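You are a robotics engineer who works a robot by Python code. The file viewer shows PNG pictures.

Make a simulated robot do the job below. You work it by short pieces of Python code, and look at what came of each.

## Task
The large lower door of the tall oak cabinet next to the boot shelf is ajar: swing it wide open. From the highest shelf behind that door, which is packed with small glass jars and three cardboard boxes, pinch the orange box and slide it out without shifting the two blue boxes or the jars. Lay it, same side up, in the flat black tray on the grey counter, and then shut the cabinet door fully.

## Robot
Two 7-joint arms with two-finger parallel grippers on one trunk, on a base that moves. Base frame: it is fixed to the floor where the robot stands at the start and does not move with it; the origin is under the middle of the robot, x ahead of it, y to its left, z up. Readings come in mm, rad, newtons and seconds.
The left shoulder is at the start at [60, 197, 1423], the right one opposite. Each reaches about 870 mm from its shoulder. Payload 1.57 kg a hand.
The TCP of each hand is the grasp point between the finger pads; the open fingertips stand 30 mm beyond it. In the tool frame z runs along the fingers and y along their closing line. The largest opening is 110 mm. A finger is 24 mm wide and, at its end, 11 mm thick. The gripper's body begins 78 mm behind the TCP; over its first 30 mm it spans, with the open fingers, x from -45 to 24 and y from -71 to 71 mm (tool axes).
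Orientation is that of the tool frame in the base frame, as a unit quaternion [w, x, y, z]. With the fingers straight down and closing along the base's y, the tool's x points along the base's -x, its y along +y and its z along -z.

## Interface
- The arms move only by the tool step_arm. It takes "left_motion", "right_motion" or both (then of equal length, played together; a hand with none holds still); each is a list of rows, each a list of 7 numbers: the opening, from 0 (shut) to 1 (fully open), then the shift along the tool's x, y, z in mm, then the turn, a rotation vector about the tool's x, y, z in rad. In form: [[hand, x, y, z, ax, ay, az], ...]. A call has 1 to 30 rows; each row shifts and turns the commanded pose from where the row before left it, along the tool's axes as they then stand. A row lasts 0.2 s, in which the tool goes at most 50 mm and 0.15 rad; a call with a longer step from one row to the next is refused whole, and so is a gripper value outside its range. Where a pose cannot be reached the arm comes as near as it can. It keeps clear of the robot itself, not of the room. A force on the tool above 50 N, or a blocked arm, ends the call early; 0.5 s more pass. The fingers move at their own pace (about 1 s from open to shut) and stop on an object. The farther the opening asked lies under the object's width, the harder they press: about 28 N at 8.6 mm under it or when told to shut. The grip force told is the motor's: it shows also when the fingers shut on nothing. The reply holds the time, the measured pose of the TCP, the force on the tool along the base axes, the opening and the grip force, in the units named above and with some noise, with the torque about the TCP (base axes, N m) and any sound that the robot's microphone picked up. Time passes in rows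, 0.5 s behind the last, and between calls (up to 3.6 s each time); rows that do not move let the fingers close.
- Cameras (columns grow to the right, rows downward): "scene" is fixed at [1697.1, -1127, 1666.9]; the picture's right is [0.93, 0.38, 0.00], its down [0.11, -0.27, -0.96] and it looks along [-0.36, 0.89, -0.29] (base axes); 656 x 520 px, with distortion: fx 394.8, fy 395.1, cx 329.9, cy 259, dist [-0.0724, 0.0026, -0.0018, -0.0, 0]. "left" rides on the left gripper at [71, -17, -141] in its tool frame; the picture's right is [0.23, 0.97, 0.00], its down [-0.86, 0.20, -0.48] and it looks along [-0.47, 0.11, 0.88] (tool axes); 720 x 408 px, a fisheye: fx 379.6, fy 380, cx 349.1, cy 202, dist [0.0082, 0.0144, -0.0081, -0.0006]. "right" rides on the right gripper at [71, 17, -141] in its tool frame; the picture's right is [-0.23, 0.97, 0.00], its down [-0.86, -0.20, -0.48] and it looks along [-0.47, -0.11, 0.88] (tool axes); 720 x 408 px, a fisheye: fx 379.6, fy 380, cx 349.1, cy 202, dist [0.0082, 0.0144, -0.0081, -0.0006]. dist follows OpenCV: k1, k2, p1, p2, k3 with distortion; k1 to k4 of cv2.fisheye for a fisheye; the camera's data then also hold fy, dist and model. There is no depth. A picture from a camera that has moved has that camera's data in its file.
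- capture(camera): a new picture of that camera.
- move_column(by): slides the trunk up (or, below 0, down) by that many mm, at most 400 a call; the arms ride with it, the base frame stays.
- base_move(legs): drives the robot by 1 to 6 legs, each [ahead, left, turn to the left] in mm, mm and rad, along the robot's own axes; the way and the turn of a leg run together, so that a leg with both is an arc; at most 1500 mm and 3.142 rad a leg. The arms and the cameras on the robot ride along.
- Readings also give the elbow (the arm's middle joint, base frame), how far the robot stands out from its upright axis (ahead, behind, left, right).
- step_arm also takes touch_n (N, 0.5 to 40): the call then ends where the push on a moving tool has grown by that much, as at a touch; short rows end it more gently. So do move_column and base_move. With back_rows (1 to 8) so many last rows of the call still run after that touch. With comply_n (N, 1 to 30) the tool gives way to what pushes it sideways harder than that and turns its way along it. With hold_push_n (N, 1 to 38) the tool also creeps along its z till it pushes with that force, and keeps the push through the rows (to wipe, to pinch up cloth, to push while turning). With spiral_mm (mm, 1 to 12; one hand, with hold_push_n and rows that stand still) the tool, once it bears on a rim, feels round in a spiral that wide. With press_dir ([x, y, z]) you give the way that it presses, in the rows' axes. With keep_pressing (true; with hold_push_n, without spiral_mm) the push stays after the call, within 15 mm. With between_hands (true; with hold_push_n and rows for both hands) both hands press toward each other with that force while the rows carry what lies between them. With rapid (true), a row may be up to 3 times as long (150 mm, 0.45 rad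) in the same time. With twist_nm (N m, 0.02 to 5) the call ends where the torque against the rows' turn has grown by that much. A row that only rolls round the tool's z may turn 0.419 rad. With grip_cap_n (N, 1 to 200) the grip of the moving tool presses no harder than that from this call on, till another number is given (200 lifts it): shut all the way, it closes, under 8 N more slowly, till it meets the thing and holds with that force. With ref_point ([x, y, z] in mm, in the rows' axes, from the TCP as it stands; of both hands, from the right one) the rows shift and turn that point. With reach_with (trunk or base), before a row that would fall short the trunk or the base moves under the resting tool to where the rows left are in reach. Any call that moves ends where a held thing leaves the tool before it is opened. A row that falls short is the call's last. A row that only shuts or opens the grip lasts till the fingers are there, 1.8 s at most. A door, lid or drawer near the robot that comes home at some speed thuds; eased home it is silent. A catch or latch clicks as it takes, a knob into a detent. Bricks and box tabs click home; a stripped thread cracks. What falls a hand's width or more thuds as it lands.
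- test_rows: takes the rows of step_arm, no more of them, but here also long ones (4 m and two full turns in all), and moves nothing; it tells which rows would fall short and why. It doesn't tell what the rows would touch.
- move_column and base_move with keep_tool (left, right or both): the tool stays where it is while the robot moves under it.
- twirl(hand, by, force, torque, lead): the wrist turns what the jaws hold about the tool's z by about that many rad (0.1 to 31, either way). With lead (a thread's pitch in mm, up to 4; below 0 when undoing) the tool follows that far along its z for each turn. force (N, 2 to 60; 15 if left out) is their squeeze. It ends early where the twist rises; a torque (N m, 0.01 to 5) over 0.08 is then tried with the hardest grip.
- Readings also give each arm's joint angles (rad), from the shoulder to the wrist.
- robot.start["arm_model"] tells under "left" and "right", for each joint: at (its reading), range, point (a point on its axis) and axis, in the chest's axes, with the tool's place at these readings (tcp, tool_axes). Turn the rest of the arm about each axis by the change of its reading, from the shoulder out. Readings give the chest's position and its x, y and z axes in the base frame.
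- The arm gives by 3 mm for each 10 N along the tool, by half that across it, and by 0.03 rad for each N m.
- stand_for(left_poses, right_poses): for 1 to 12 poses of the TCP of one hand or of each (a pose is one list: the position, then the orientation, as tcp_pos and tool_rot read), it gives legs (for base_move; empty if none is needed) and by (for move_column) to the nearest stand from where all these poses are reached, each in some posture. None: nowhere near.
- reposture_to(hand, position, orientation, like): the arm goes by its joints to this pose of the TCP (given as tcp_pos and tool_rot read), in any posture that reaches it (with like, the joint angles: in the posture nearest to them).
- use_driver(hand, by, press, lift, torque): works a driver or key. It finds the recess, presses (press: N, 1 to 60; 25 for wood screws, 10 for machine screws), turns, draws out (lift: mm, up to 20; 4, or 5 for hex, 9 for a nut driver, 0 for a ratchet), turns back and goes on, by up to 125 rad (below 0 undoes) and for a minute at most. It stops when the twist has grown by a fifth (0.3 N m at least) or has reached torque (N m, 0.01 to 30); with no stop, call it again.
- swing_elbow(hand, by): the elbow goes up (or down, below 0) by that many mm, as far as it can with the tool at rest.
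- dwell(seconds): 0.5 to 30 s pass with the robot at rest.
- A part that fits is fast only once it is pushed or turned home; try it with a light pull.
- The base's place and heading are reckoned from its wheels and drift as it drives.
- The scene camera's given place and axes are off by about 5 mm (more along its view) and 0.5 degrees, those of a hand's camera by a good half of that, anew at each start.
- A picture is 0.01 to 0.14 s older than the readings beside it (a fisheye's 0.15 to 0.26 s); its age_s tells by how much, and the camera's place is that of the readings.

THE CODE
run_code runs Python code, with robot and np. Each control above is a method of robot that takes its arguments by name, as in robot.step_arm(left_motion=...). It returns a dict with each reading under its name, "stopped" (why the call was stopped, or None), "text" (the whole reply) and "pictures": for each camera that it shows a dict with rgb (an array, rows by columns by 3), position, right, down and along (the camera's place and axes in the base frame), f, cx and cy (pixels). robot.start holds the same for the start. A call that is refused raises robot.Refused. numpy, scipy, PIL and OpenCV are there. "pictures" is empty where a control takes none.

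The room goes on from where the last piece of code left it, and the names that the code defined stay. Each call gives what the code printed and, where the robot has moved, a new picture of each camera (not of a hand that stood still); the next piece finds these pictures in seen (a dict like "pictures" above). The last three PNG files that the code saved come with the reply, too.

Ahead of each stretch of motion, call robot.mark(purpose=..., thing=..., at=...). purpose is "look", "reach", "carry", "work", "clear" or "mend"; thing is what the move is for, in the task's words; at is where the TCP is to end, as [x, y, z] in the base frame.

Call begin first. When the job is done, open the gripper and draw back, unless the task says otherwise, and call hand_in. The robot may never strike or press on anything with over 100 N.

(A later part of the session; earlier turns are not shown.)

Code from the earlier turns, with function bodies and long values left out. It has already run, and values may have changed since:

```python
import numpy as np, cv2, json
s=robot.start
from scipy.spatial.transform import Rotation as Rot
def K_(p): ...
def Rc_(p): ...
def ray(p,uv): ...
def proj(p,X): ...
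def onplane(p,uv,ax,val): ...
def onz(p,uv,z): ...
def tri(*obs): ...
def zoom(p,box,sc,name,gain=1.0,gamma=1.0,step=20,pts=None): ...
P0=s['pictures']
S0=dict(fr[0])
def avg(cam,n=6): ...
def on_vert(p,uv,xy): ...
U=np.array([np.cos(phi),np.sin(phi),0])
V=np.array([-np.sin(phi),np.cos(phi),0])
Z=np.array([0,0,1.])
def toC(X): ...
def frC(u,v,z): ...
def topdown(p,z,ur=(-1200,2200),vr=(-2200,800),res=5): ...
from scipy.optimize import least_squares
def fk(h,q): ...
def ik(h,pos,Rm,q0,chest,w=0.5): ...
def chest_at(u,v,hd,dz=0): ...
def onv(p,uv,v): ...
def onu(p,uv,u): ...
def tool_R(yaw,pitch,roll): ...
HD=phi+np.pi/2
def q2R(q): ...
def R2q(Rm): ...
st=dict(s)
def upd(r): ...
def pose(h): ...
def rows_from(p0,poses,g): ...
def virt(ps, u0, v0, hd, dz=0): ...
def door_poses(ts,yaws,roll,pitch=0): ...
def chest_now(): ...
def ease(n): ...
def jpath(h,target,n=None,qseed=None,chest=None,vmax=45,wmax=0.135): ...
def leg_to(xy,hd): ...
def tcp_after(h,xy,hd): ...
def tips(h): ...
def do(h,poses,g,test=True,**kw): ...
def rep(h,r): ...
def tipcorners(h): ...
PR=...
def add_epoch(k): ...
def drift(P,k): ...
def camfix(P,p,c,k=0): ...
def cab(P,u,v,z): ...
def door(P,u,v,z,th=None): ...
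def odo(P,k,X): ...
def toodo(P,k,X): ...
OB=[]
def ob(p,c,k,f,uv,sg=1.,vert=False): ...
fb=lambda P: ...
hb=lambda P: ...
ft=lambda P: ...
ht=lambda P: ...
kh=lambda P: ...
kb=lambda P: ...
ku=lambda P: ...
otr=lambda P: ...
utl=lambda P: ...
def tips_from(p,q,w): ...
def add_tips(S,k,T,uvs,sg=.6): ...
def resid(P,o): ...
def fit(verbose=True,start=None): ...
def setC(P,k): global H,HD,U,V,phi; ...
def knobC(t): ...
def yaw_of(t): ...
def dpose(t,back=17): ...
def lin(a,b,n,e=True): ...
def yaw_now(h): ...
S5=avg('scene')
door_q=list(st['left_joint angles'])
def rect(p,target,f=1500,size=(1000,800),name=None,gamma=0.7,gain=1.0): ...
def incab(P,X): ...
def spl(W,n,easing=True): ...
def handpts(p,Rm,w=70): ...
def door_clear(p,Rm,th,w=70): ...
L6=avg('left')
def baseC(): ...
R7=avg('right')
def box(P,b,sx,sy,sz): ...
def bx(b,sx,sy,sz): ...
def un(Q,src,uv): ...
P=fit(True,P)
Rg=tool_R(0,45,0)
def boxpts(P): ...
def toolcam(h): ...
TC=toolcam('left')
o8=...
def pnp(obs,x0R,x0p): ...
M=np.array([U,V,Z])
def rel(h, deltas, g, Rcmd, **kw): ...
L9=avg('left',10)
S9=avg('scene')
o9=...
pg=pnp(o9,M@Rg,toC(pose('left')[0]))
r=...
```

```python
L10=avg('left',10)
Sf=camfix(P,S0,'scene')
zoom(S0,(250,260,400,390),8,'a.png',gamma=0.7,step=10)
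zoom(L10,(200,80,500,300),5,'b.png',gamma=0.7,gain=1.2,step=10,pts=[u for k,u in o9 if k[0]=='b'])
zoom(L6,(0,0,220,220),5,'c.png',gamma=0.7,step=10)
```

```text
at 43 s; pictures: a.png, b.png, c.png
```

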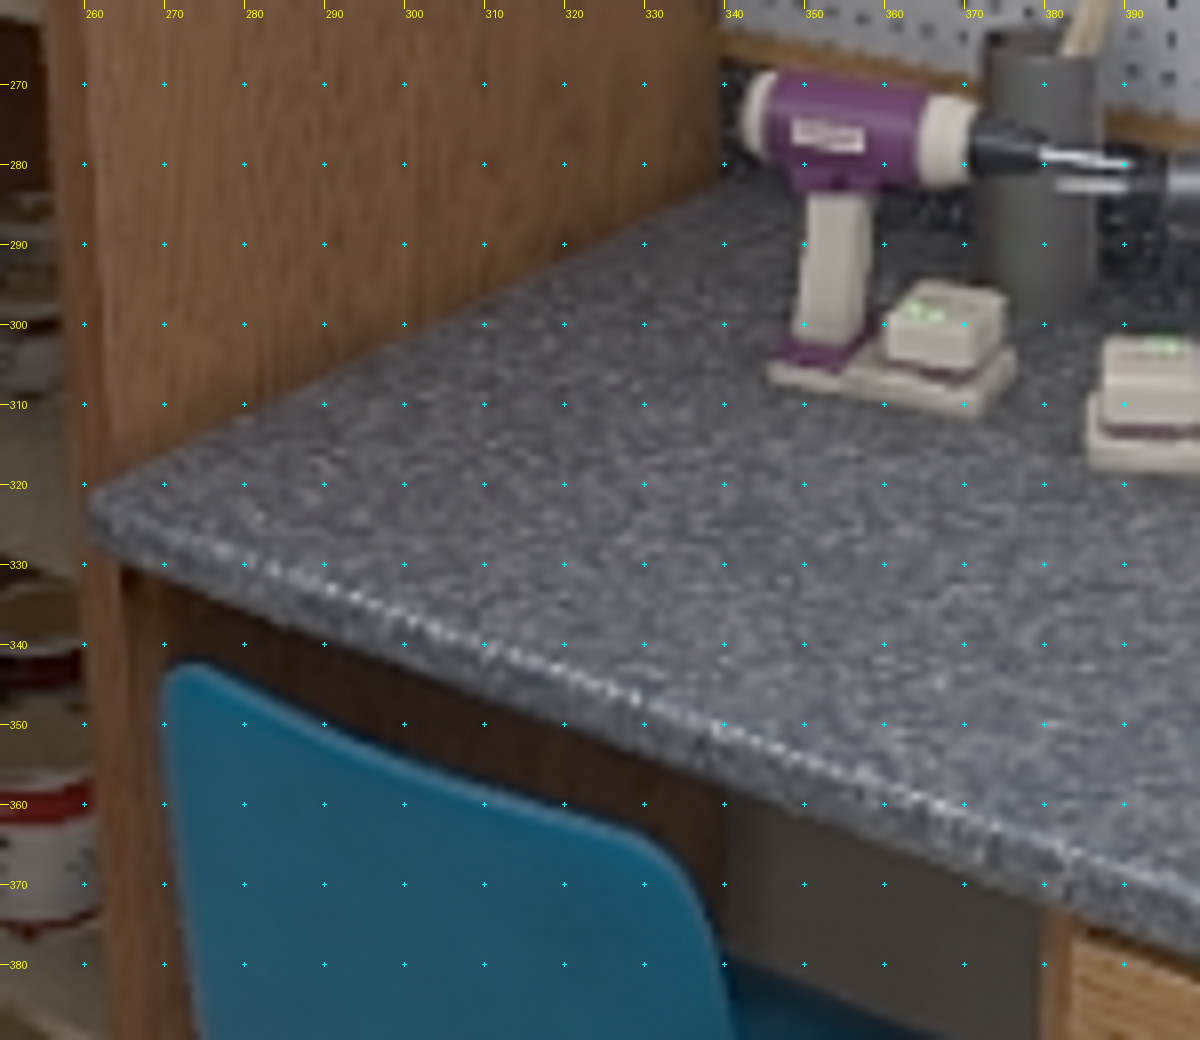

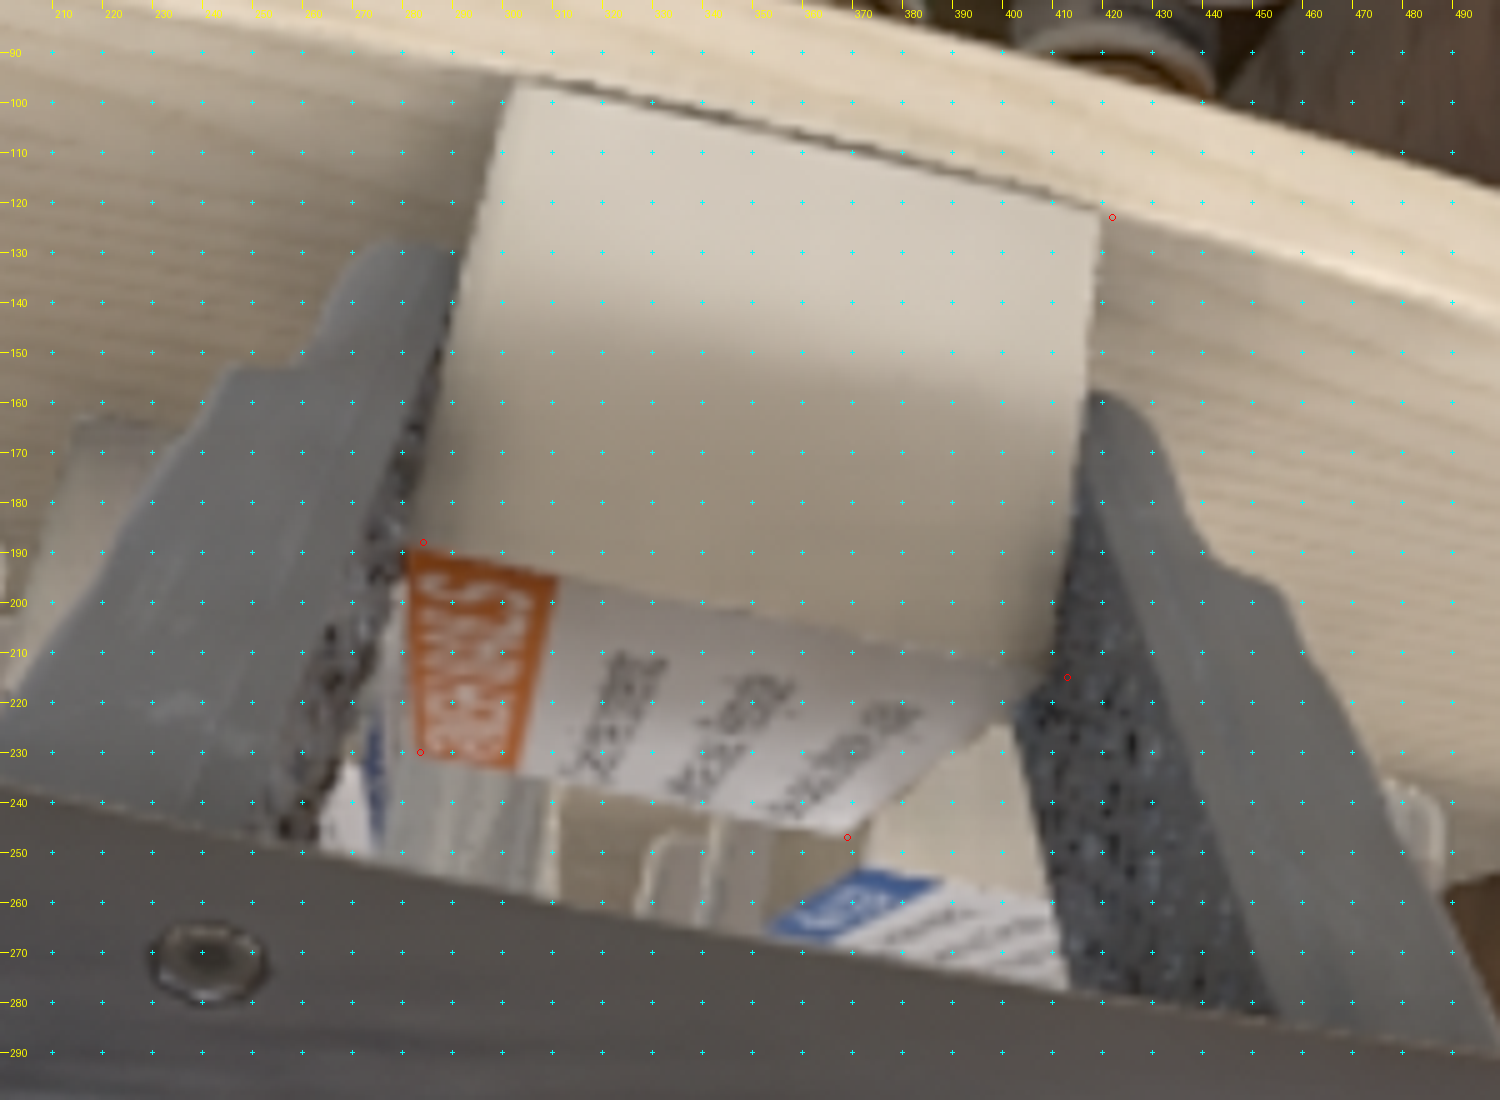

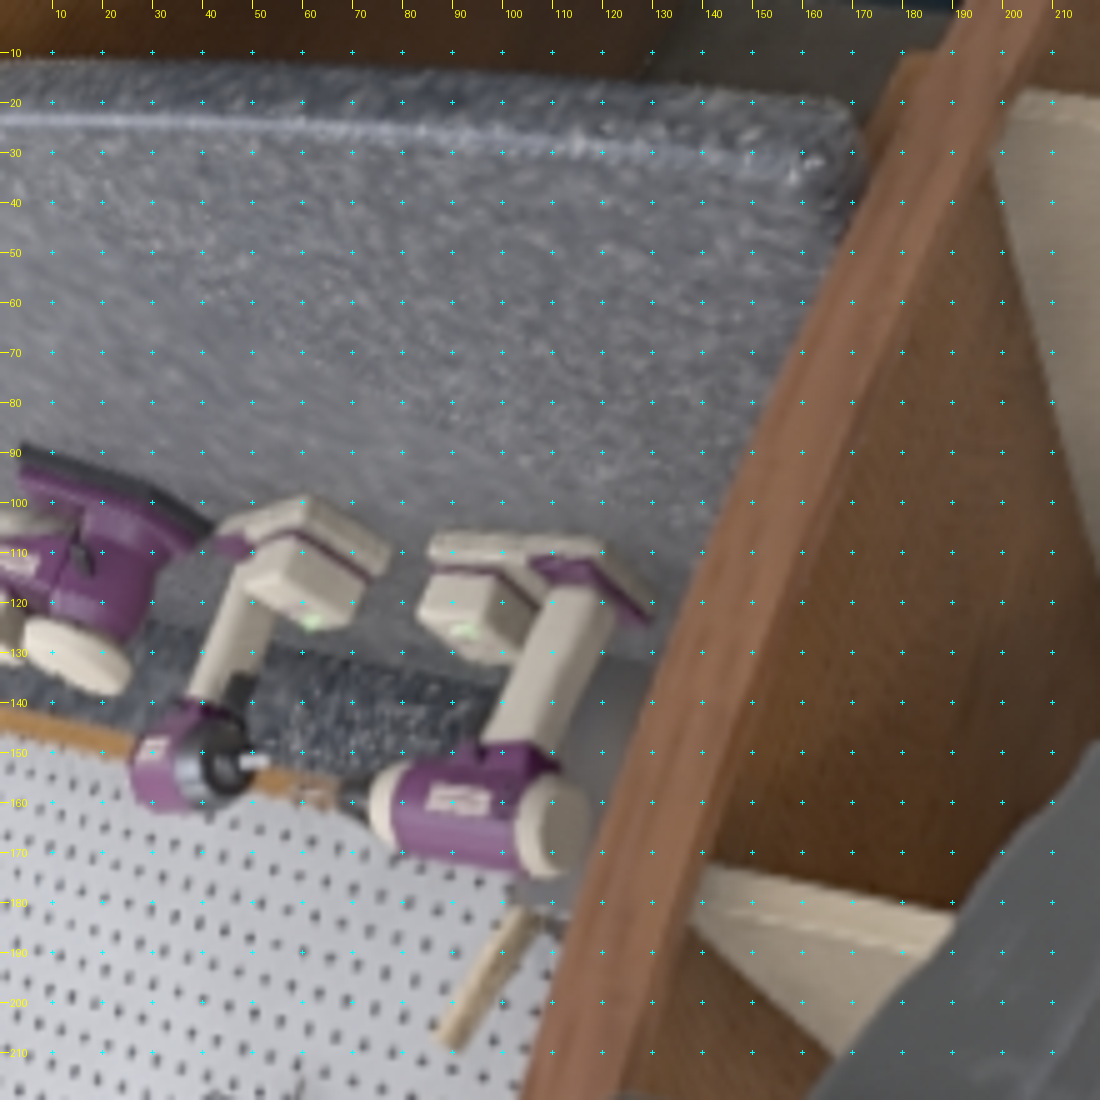

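```python
L6f=camfix(P,L6,'left',1)
for a,b in [((371.5,311.5),(86,106)),((345.5,307.3),(119.5,107)),((261.5,322),(168,37))]:
    X,e=tri((Sf,a),(L6f,b));print(incab(P,X),e)
R7f=camfix(P,R7,'right',2)
print('chair feet',[incab(P,onz(R7f,uv,0)) for uv in [(344,97),(193,140)]])
trayuv=[(492.5,338),(539,338.5),(578.5,382),(522,383)]
for z in (895,905,915):
    c=np.array([incab(P,onz(Sf,uv,z+13)) for uv in trayuv]);print(z,c.mean(0),c[:,:2].ravel(),[incab(P,onz(Sf,uv,z)) for uv in [(280,311.5),(330,287)]])
for v0 in (-430,-460):
    print(robot.test_rows(left_motion=rows_from(pose('left'),[(frC(199,-50,1215),Rg),(frC(199,-125,1120),Rg)]+virt([(frC(1517,290,1020),Rg),(frC(1517,290,940),Rg),(frC(1517,320,935),Rg)],1690,v0,HD),0))['text'])
```

```text
[810.618 355.054 912.17 ] [1.4, 1.4]
[681.929 330.968 909.5  ] [1.2, 1.2]
[446.975   6.809 895.749] [2.1, 2.1]
chair feet [array([468.853, -53.94 ,   0.   ]), array([990.553, -50.251,   0.   ])]
895 [1505.216  338.896  908.   ] [1341.419  420.824 1502.588  523.414 1669.005  261.099 1507.851  150.247] [array([437.409, 137.786, 895.   ]), array([437.034, 544.173, 895.   ])]
905 [1506.977  319.722  918.   ] [1345.335  400.572 1504.383  501.812 1668.611  242.948 1509.577  133.555] [array([452.954, 121.535, 905.   ]), array([452.584, 522.665, 905.   ])]
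915 [1508.738  300.547  928.   ] [1349.251  380.319 1506.179  480.21  1668.217  224.798 1511.304  116.863] [array([468.499, 105.285, 915.   ]), array([468.134, 501.158, 915.   ])]
every row is in reach
left hand would fall short: row 5 (row 5: the arm is stretched; short by 4.0 mm and 0.0 rad; the last pose is in reach with the trunk moved by -150.0 mm; with reach_with the robot looks for a place from which the rows are in reach)
at 43 s; pictures: scene
```

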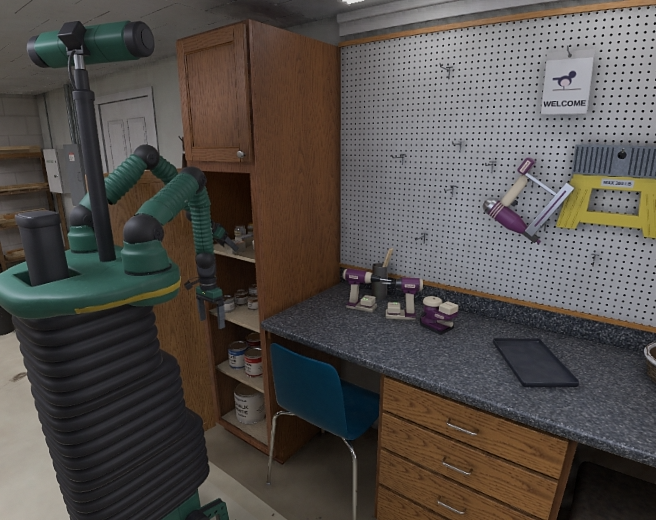

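```python
robot.mark(purpose='carry',thing='orange box',at=frC(1508,275,950).tolist())
c=toC(pose('left')[0])
path=spl([[*c,0,45,0],[199,-20,1214,0,45,0],[199,-85,1200,0,45,0],[199,-132,1120,0,45,0]],11)
r=do('left',path,0.0)
if r and r['stopped'] is None and r['left_gripper_width']>50:
    leg=leg_to(frC(1690,-460,0),st['robot x, y, heading'][2]);print(baseC(),leg)
    r=upd(robot.base_move(legs=[leg]));rep('left',r);print(baseC())
```

```text
stopped None {"left joints allow a turn about the tool's z of": [0.698, -5.236]}
t 45.5 C [ 198.435 -130.749 1118.5  ] F [-0.1, 0.0, -3.9] T [-0.11, 0.05, -0.03] w 54.9 gf 21.8 q [-0.22, 0.85, -0.119, 2.443, 0.056, -0.927, 0.14] elbow [ 229.738 -298.874 1600.5  ] chest [589.0, -341.4, 1422.8]
(array([ 370.094, -614.653]), np.float64(-0.46271506146772495)) [165.30774245214238, -1318.6140235177534, 0.0]
stopped None {}
t 52.2 C [1584.303    6.301 1118.8  ] F [0.1, 0.0, -3.1] T [-0.11, -0.01, -0.02] w 54.9 gf 22.2 q [-0.216, 0.855, -0.12, 2.436, 0.051, -0.929, 0.141] elbow [1609.74  -162.312 1600.6  ] chest [1963.7, -559.7, 1422.4]
(array([1749.92 , -474.624]), np.float64(-1.4940390927032077))
at 52 s; pictures: scene, right, left
```

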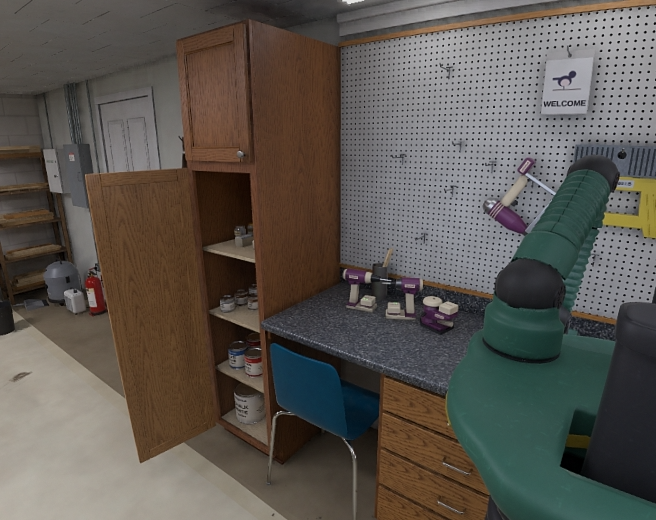

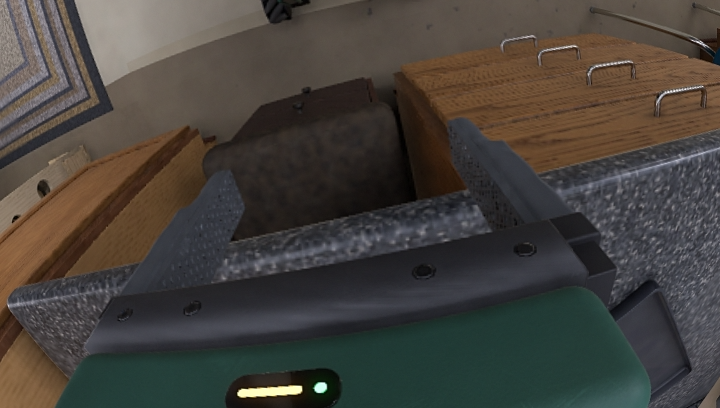

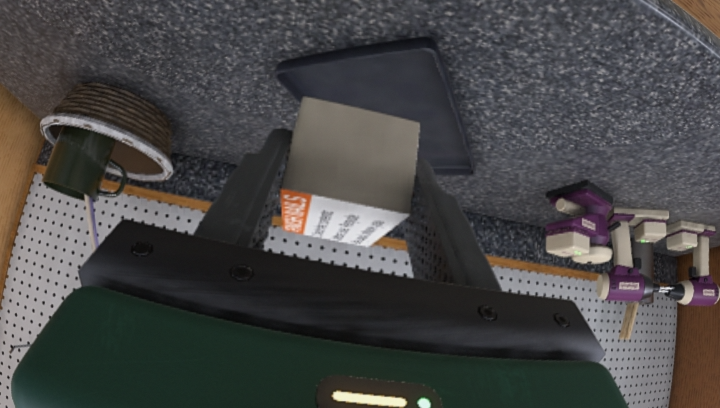

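```python
L11=avg('left',8);R11=avg('right',8);S11=avg('scene',8);add_epoch(3)
zoom(L11,(260,20,500,200),6,'a.png',gamma=0.6,step=10)
zoom(R11,(580,260,720,408),7,'b.png',gamma=0.6,step=10)
a=np.hstack([S5['rgb'][210:270,215:265],S11['rgb'][210:270,215:265]]);zoom(a,(0,0,100,60),12,'c.png',gamma=0.6,step=10)
```

```text
at 52 s; pictures: a.png, b.png, c.png
```

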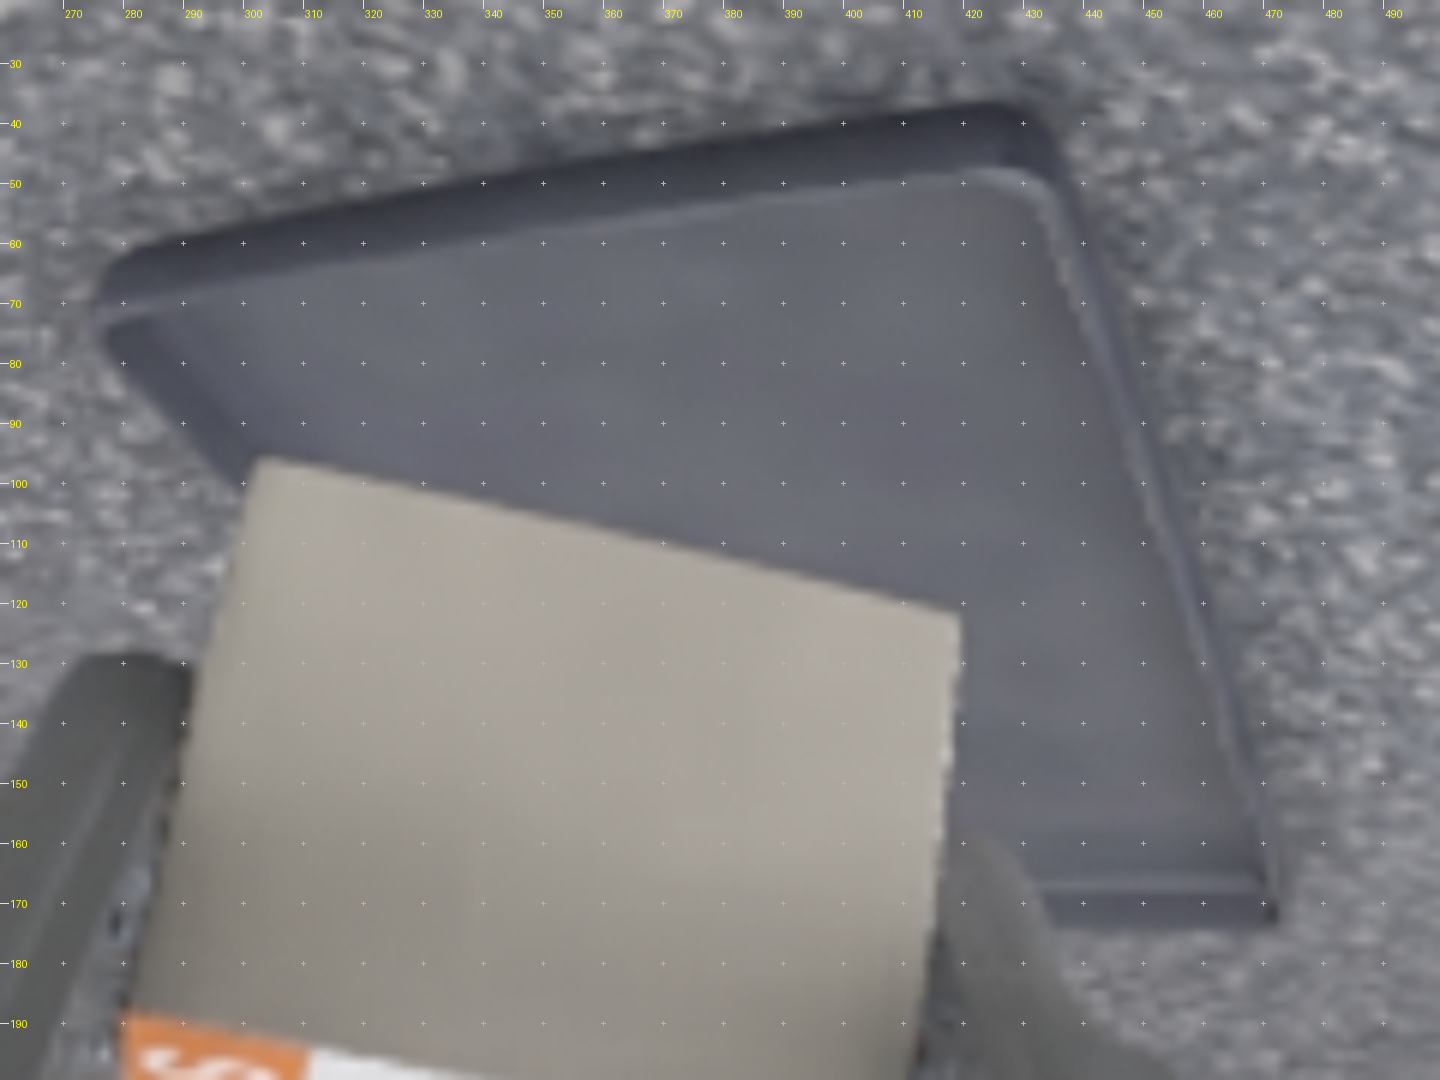

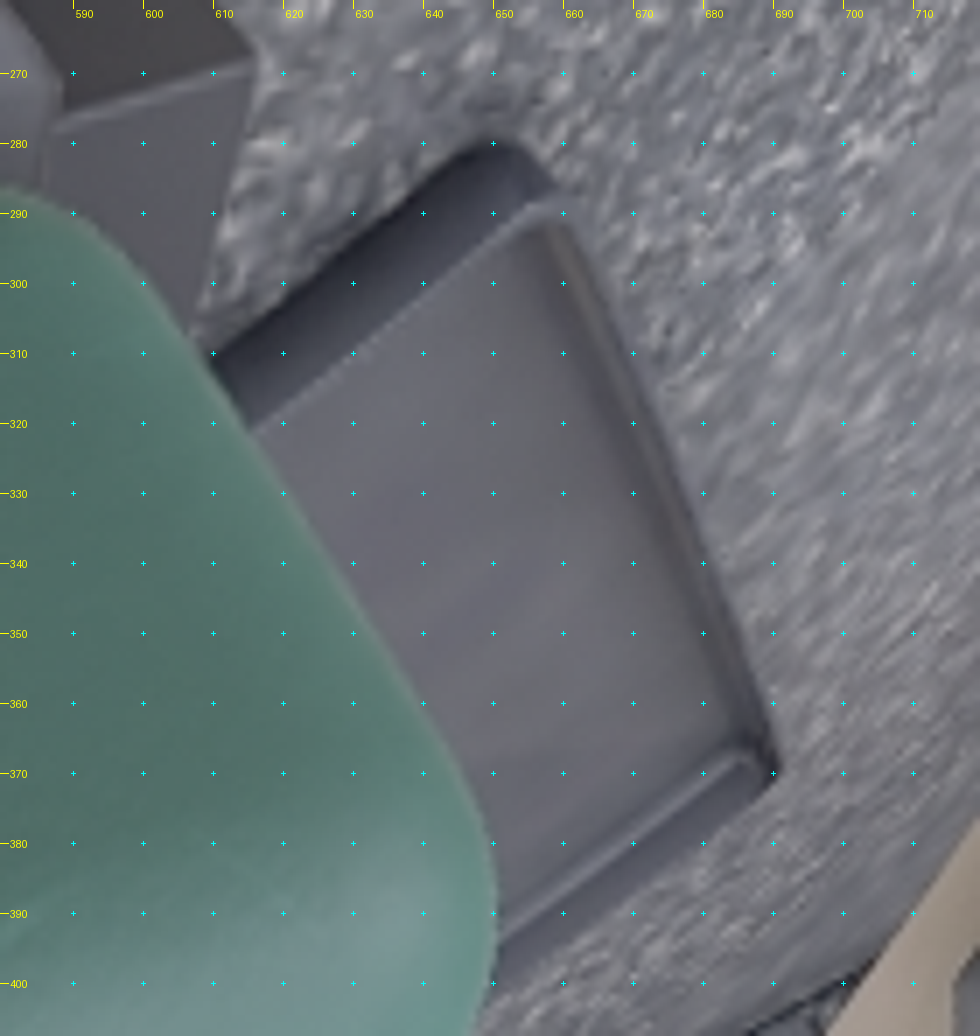

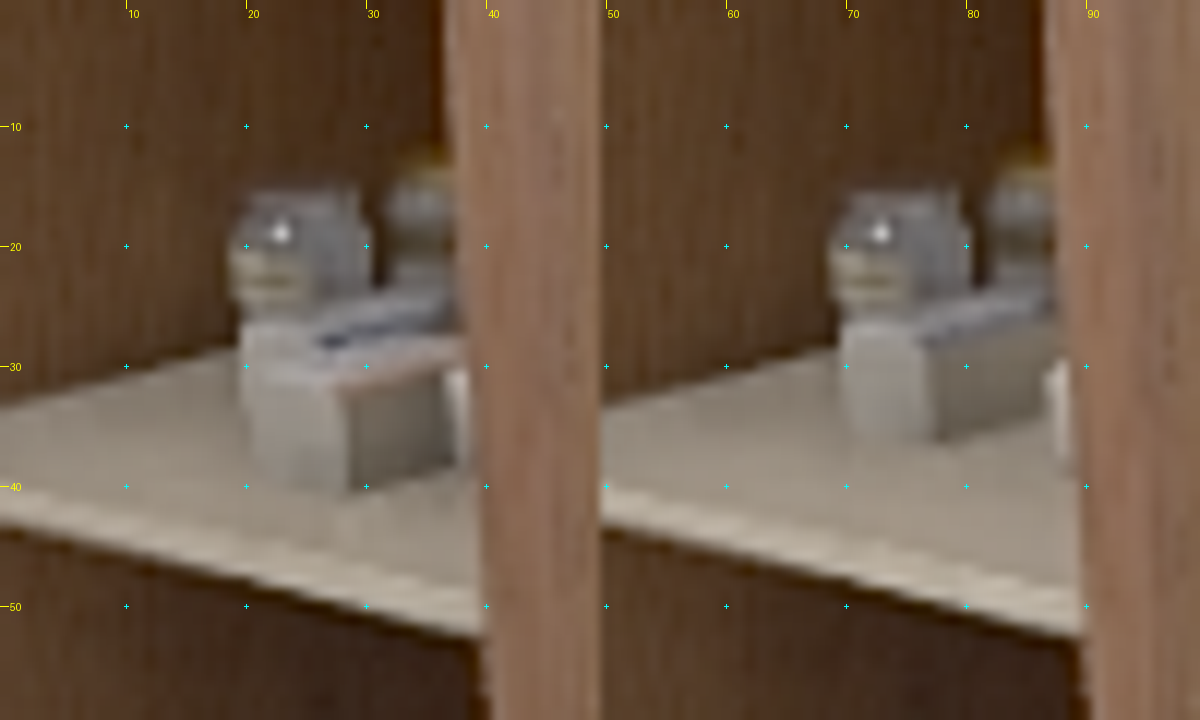

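```python
PR.update(tu=(1508,30),tv=(312,30),ta=(32,5),tw=(190,15),tl=(305,15),tz=(923,6),e3x=(0,50),e3y=(0,50))
def tray(sx,sy,dz=0):
    def f(P):
        a=np.radians(P['ta']);du,dv=sx*P['tw']/2,sy*P['tl']/2
        return cab(P,P['tu']+du*np.cos(a)-dv*np.sin(a),P['tv']+du*np.sin(a)+dv*np.cos(a),P['tz']+dz)
    return f
for k,uv in zip([(-1,1),(1,1),(1,-1),(-1,-1)],trayuv): ob(S0,'scene',0,tray(*k),uv,1)
for k,uv in [((-1,-1),(435,46)),((1,-1),(272,72)),((-1,1),(473.5,174))]: ob(L11,'left',3,tray(*k),uv,1.5)
for k,uv in [((-1,-1),(659,286.5)),((-1,1),(692,371))]: ob(R11,'right',3,tray(*k),uv,1.5)
P=fit(False,P);EPO=3;setC(P,3)
print({k:round(P[k],1) for k in P if k[0]=='t' or k[:2]=='e3'},[np.round(resid(P,o),1) for o in OB[-9:]])
print(toC(pose('left')[0]),yaw_now('left'),baseC())
```

```text
{'th0': np.float64(25.1), 'e3x': np.float64(-20.5), 'e3y': np.float64(41.1), 'e3a': np.float64(0.3), 'tu': np.float64(1508.7), 'tv': np.float64(313.4), 'ta': np.float64(32.0), 'tw': np.float64(188.4), 'tl': np.float64(310.4), 'tz': np.float64(920.3)} [array([-0.3, -0.2]), array([-0.1,  0. ]), array([0.1, 0.8]), array([ 0.2, -0.6]), array([-1.3,  0.9]), array([ 0. , -0.1]), array([ 0.8, -0.3]), array([ 1.4, -0.7]), array([-1.4, -0.4])]
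[1578.653   10.032 1118.8  ] 1.1077175332623246 (array([1736.989, -473.34 ]), np.float64(-2.3594296583000505))
at 52 s; pictures: none, as the robot has not moved
```

```python
Rg=tool_R(0,45,0)
robot.mark(purpose='carry',thing='orange box',at=frC(1510,274,946).tolist())
c=toC(pose('left')[0])
path=spl([[*c,yaw_now('left'),45,0],[1535,185,1060,0.3,45,0],[1512,266,995,0,45,0],[1510,274,960,0,45,0]],13)
r=do('left',path,0.0)
if r and r['stopped'] is None:
    r=rel('left',np.outer(np.arange(1,11),[0,0,-2.5]),0.0,Rg,touch_n=3)
```

```text
stopped None {"left joints allow a turn about the tool's z of": [3.142, -4.363]}
t 55.6 C [1508.442  273.708  960.1  ] F [-0.1, 0.0, -2.5] T [-0.16, 0.04, 0.01] w 54.9 gf 22.1 q [0.089, 1.63, -0.019, 0.92, -0.25, -0.199, 0.223] elbow [1523.51   -98.785 1372.2  ] chest [1958.1, -557.0, 1423.4]
stopped stopped in row 7 (left hand): the force on the tool changed by as much as was asked; the commanded pose now lies on the row's line, as far along as the tool got {"left joints allow a turn about the tool's z of": [3.142, -4.014], 'stopped in row 7 (left hand)': "the force on the tool changed by as much as was asked; the commanded pose now lies on the row's line, as far along as the tool got"}
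t 57.4 C [1510.175  275.468  948.4  ] F [-1.1, 0.1, -2.9] T [-0.05, -0.02, -0.02] w 55.0 gf 21.9 q [0.089, 1.674, -0.016, 0.862, -0.25, -0.188, 0.223] elbow [1526.013 -105.689 1356.2  ] chest [1958.0, -557.1, 1423.4]
at 57 s; pictures: scene, left
```

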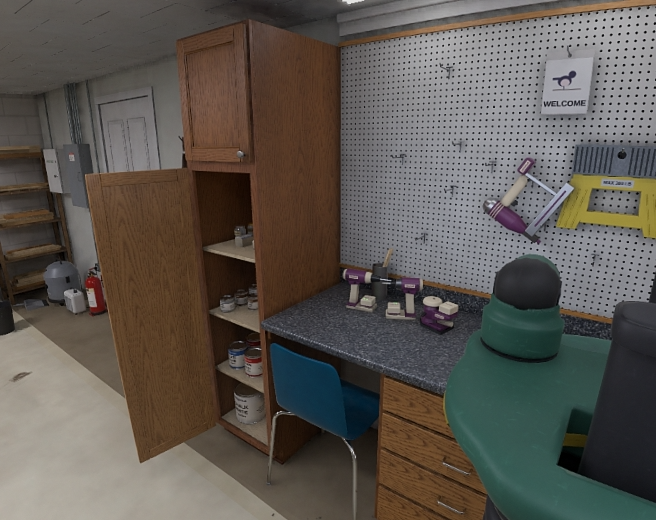

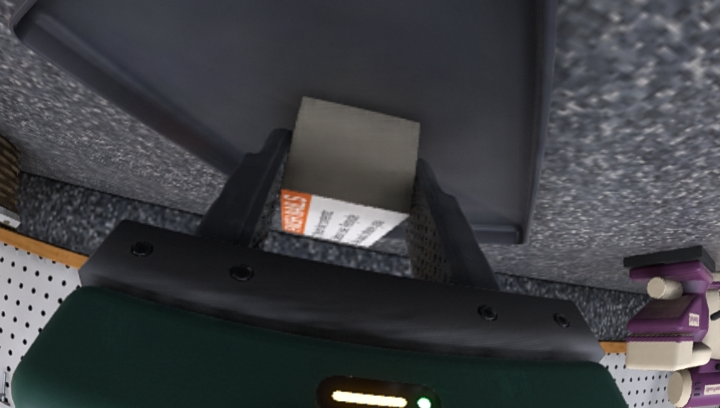

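```python
robot.mark(purpose='clear',thing='orange box',at=frC(1510,195,1050).tolist())
e=ease(6)
D=np.vstack([[0,0,-1.2],[0,0,-1.2],[0,0,-1.2],[0,0,-1.2],np.c_[0*e,-80*e,-1.2+100*e]])
r=rel('left',D,[0,0.72,0.72,0.72]+[0.72]*6,Rg)
```

```text
stopped None {"left joints allow a turn about the tool's z of": [1.745, -5.236]}
t 60.7 C [1509.246  194.247 1047.7  ] F [-1.5, -0.3, -0.4] T [-0.01, -0.01, 0.01] w 78.9 gf 0.0 q [0.038, 1.201, -0.089, 1.63, -0.176, -0.483, 0.192] elbow [1538.606 -108.8   1505.8  ] chest [1959.6, -557.7, 1423.0]
at 61 s; pictures: scene, left
```

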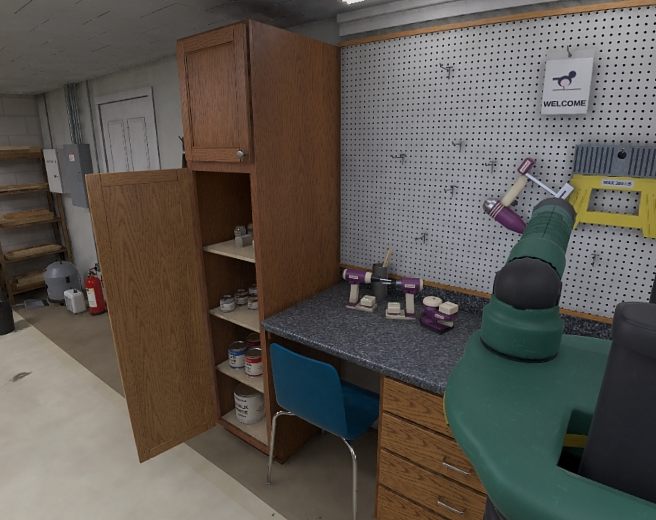

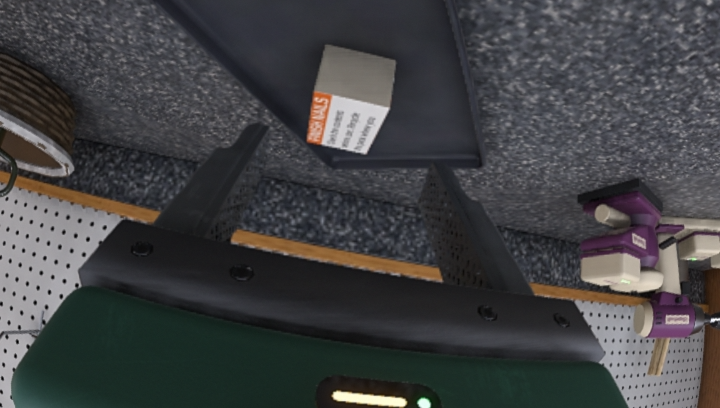

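```python
L12=avg('left',6)
def yaw_of(t): return np.interp(t,[0,50,80,102],[8,27,35,37])
def closing_path(tstart):
    g=dpose(tstart);pre=toC(dpose(tstart,75)[0]);return g,pre
for u0,v0 in ((370,-890),(320,-890),(420,-890),(370,-860),(370,-915)):
    ch=chest_at(u0,v0,HD);ch=(frC(u0,v0+4,1423),Rot.from_euler('z',HD).as_matrix());q=np.array(door_q);out=[]
    for p,Rm in [dpose(102,75)]+[dpose(t) for t in np.linspace(102,0,12)]:
        q,e,pts=ik('left',p,Rm,q,ch);out.append([*q,e])
    out=np.array(out);print(u0,v0,out.min(0),out.max(0))
x,y,h0=st['robot x, y, heading']
prep=virt([(frC(100,-440,1527),tool_R(35,0,-90))],370,-890,HD)[0]
jp,q1,e=jpath('left',prep,qseed=[0.5,0.2,0,2.2,-1.1,-1.2,2.2]);print(len(jp),q1,e,toC(prep[0]))
print(np.array([toC(p) for p,_ in jp]))
print(robot.test_rows(left_motion=rows_from(pose('left'),jp,0.6))['text'])
```

```text
370 -890 [-0.265 -0.094 -0.105  0.938 -1.681 -1.862  0.68   0.   ] [ 1.142  0.925  0.544  2.472  0.706 -0.438  2.575  0.003]
320 -890 [-0.321 -0.146 -0.105  0.721 -1.691 -1.81   0.345  0.   ] [ 1.094  1.053  0.612  2.524  0.891 -0.475  2.489  0.005]
420 -890 [-0.207 -0.035 -0.099  1.077 -1.653 -1.906  0.972  0.   ] [ 1.19   0.843  0.463  2.411  0.48  -0.415  2.69   0.002]
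370 -860 [-0.181 -0.193 -0.127  1.157 -1.715 -1.916  0.705  0.   ] [ 1.184  0.828  0.646  2.563  0.612 -0.563  2.542  0.002]
370 -915 [-0.312 -0.016 -0.088  0.683 -1.655 -1.818  0.515  0.   ] [ 1.109  1.05   0.473  2.393  0.913 -0.323  2.603  0.009]
17 [ 0.653 -0.036 -0.159  2.415 -1.472 -1.47   2.313] 0.0007502166248378195 [1485.307  -12.506 1527.   ]
[[1500.765  202.17  1069.904]
 [1490.46   210.321 1098.158]
 [1479.018  217.242 1131.586]
 [1467.221  221.551 1169.144]
 [1455.905  222.076 1209.613]
 [1445.904  217.974 1251.63 ]
 [1437.972  208.809 1293.764]
 [1432.705  194.593 1334.611]
 [1430.471  175.766 1372.897]
 [1431.37   153.139 1407.582]
 [1435.218  127.792 1437.926]
 [1441.578  100.97  1463.53 ]
 [1449.807   73.966 1484.329]
 [1459.126   48.034 1500.556]
 [1468.695   24.325 1512.67 ]
 [1477.681    3.854 1521.27 ]
 [1485.307  -12.506 1527.   ]]
every row is in reach
at 61 s; pictures: scene
```

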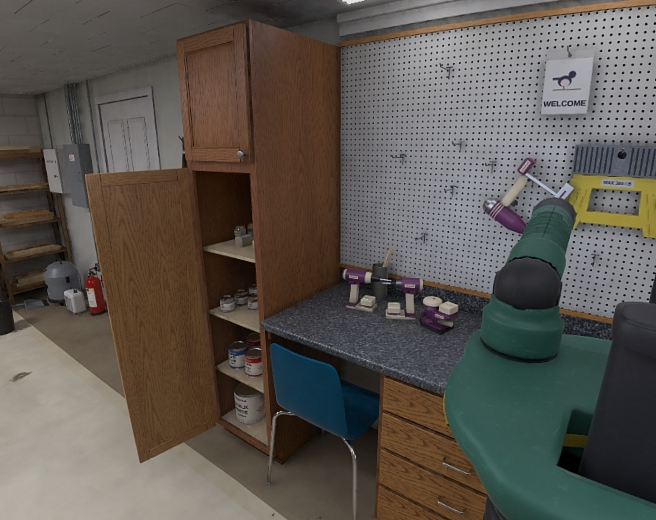

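```python
robot.mark(purpose='reach',thing='knob of the large lower cabinet door',at=dpose(102)[0].tolist())
r=do('left',jp,np.linspace(0.72,0.58,len(jp)))
if r and r['stopped'] is None:
    leg=leg_to(frC(400,-888,0),HD);print(leg)
    r=upd(robot.base_move(legs=[leg]));rep('left',r);print(baseC())
```

```text
stopped None {"left joints allow a turn about the tool's z of": [5.236, -0.698]}
t 65.3 C [1479.533  -15.726 1524.1  ] F [-0.5, -1.1, -0.8] T [0.02, 0.0, -0.02] w 63.9 gf 0.0 q [1.257, 0.079, 0.422, 2.339, -1.508, -1.477, 2.297] elbow [1491.18  -377.112 1730.2  ] chest [1958.3, -559.8, 1421.5]
[-442.22084174182106, 1327.8238207113989, 0.04117981600654064]
stopped None {}
t 72.2 C [  97.806 -465.142 1522.1  ] F [-0.1, -0.1, -0.3] T [-0.02, -0.02, -0.01] w 63.9 gf 0.1 q [1.257, 0.066, 0.424, 2.349, -1.504, -1.478, 2.297] elbow [ 137.104 -822.582 1728.8  ] chest [536.5, -658.0, 1421.8]
(array([ 384.176, -910.886]), np.float64(1.0783171124848918))
at 72 s; pictures: scene, right, left
```

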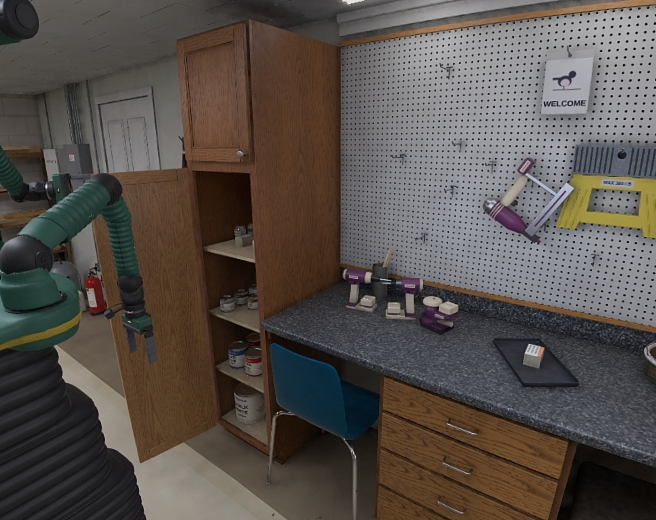

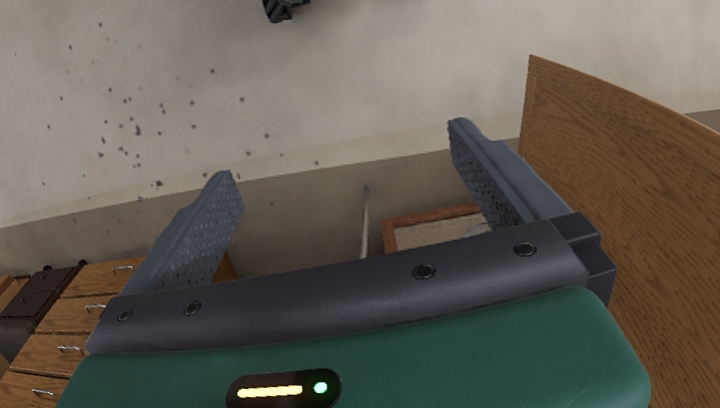

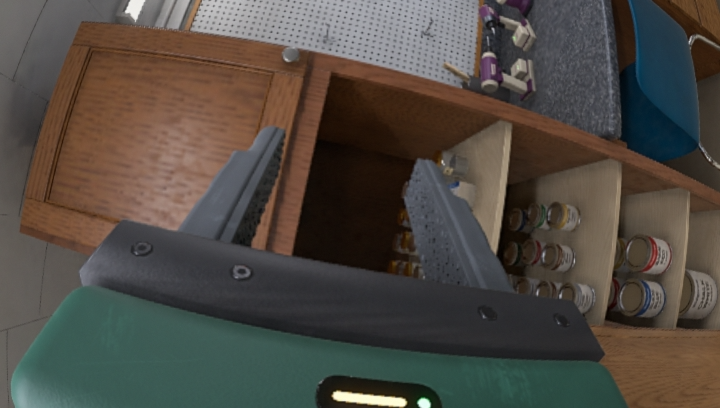

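```python
L13=avg('left',8);R13=avg('right',8);S13=avg('scene',8);add_epoch(4);T13=tips('right');PR.update(e4x=(0,50),e4y=(0,50))
zoom(L13,(0,0,360,270),4,'a.png',gamma=0.7,step=10)
zoom(R13,(340,30,580,260),5,'b.png',gamma=0.7,step=10)
zoom(S13,(100,290,180,380),10,'c.png',gamma=0.6,step=10,pts=proj(S13,T13))
```

```text
at 72 s; pictures: a.png, b.png, c.png
```

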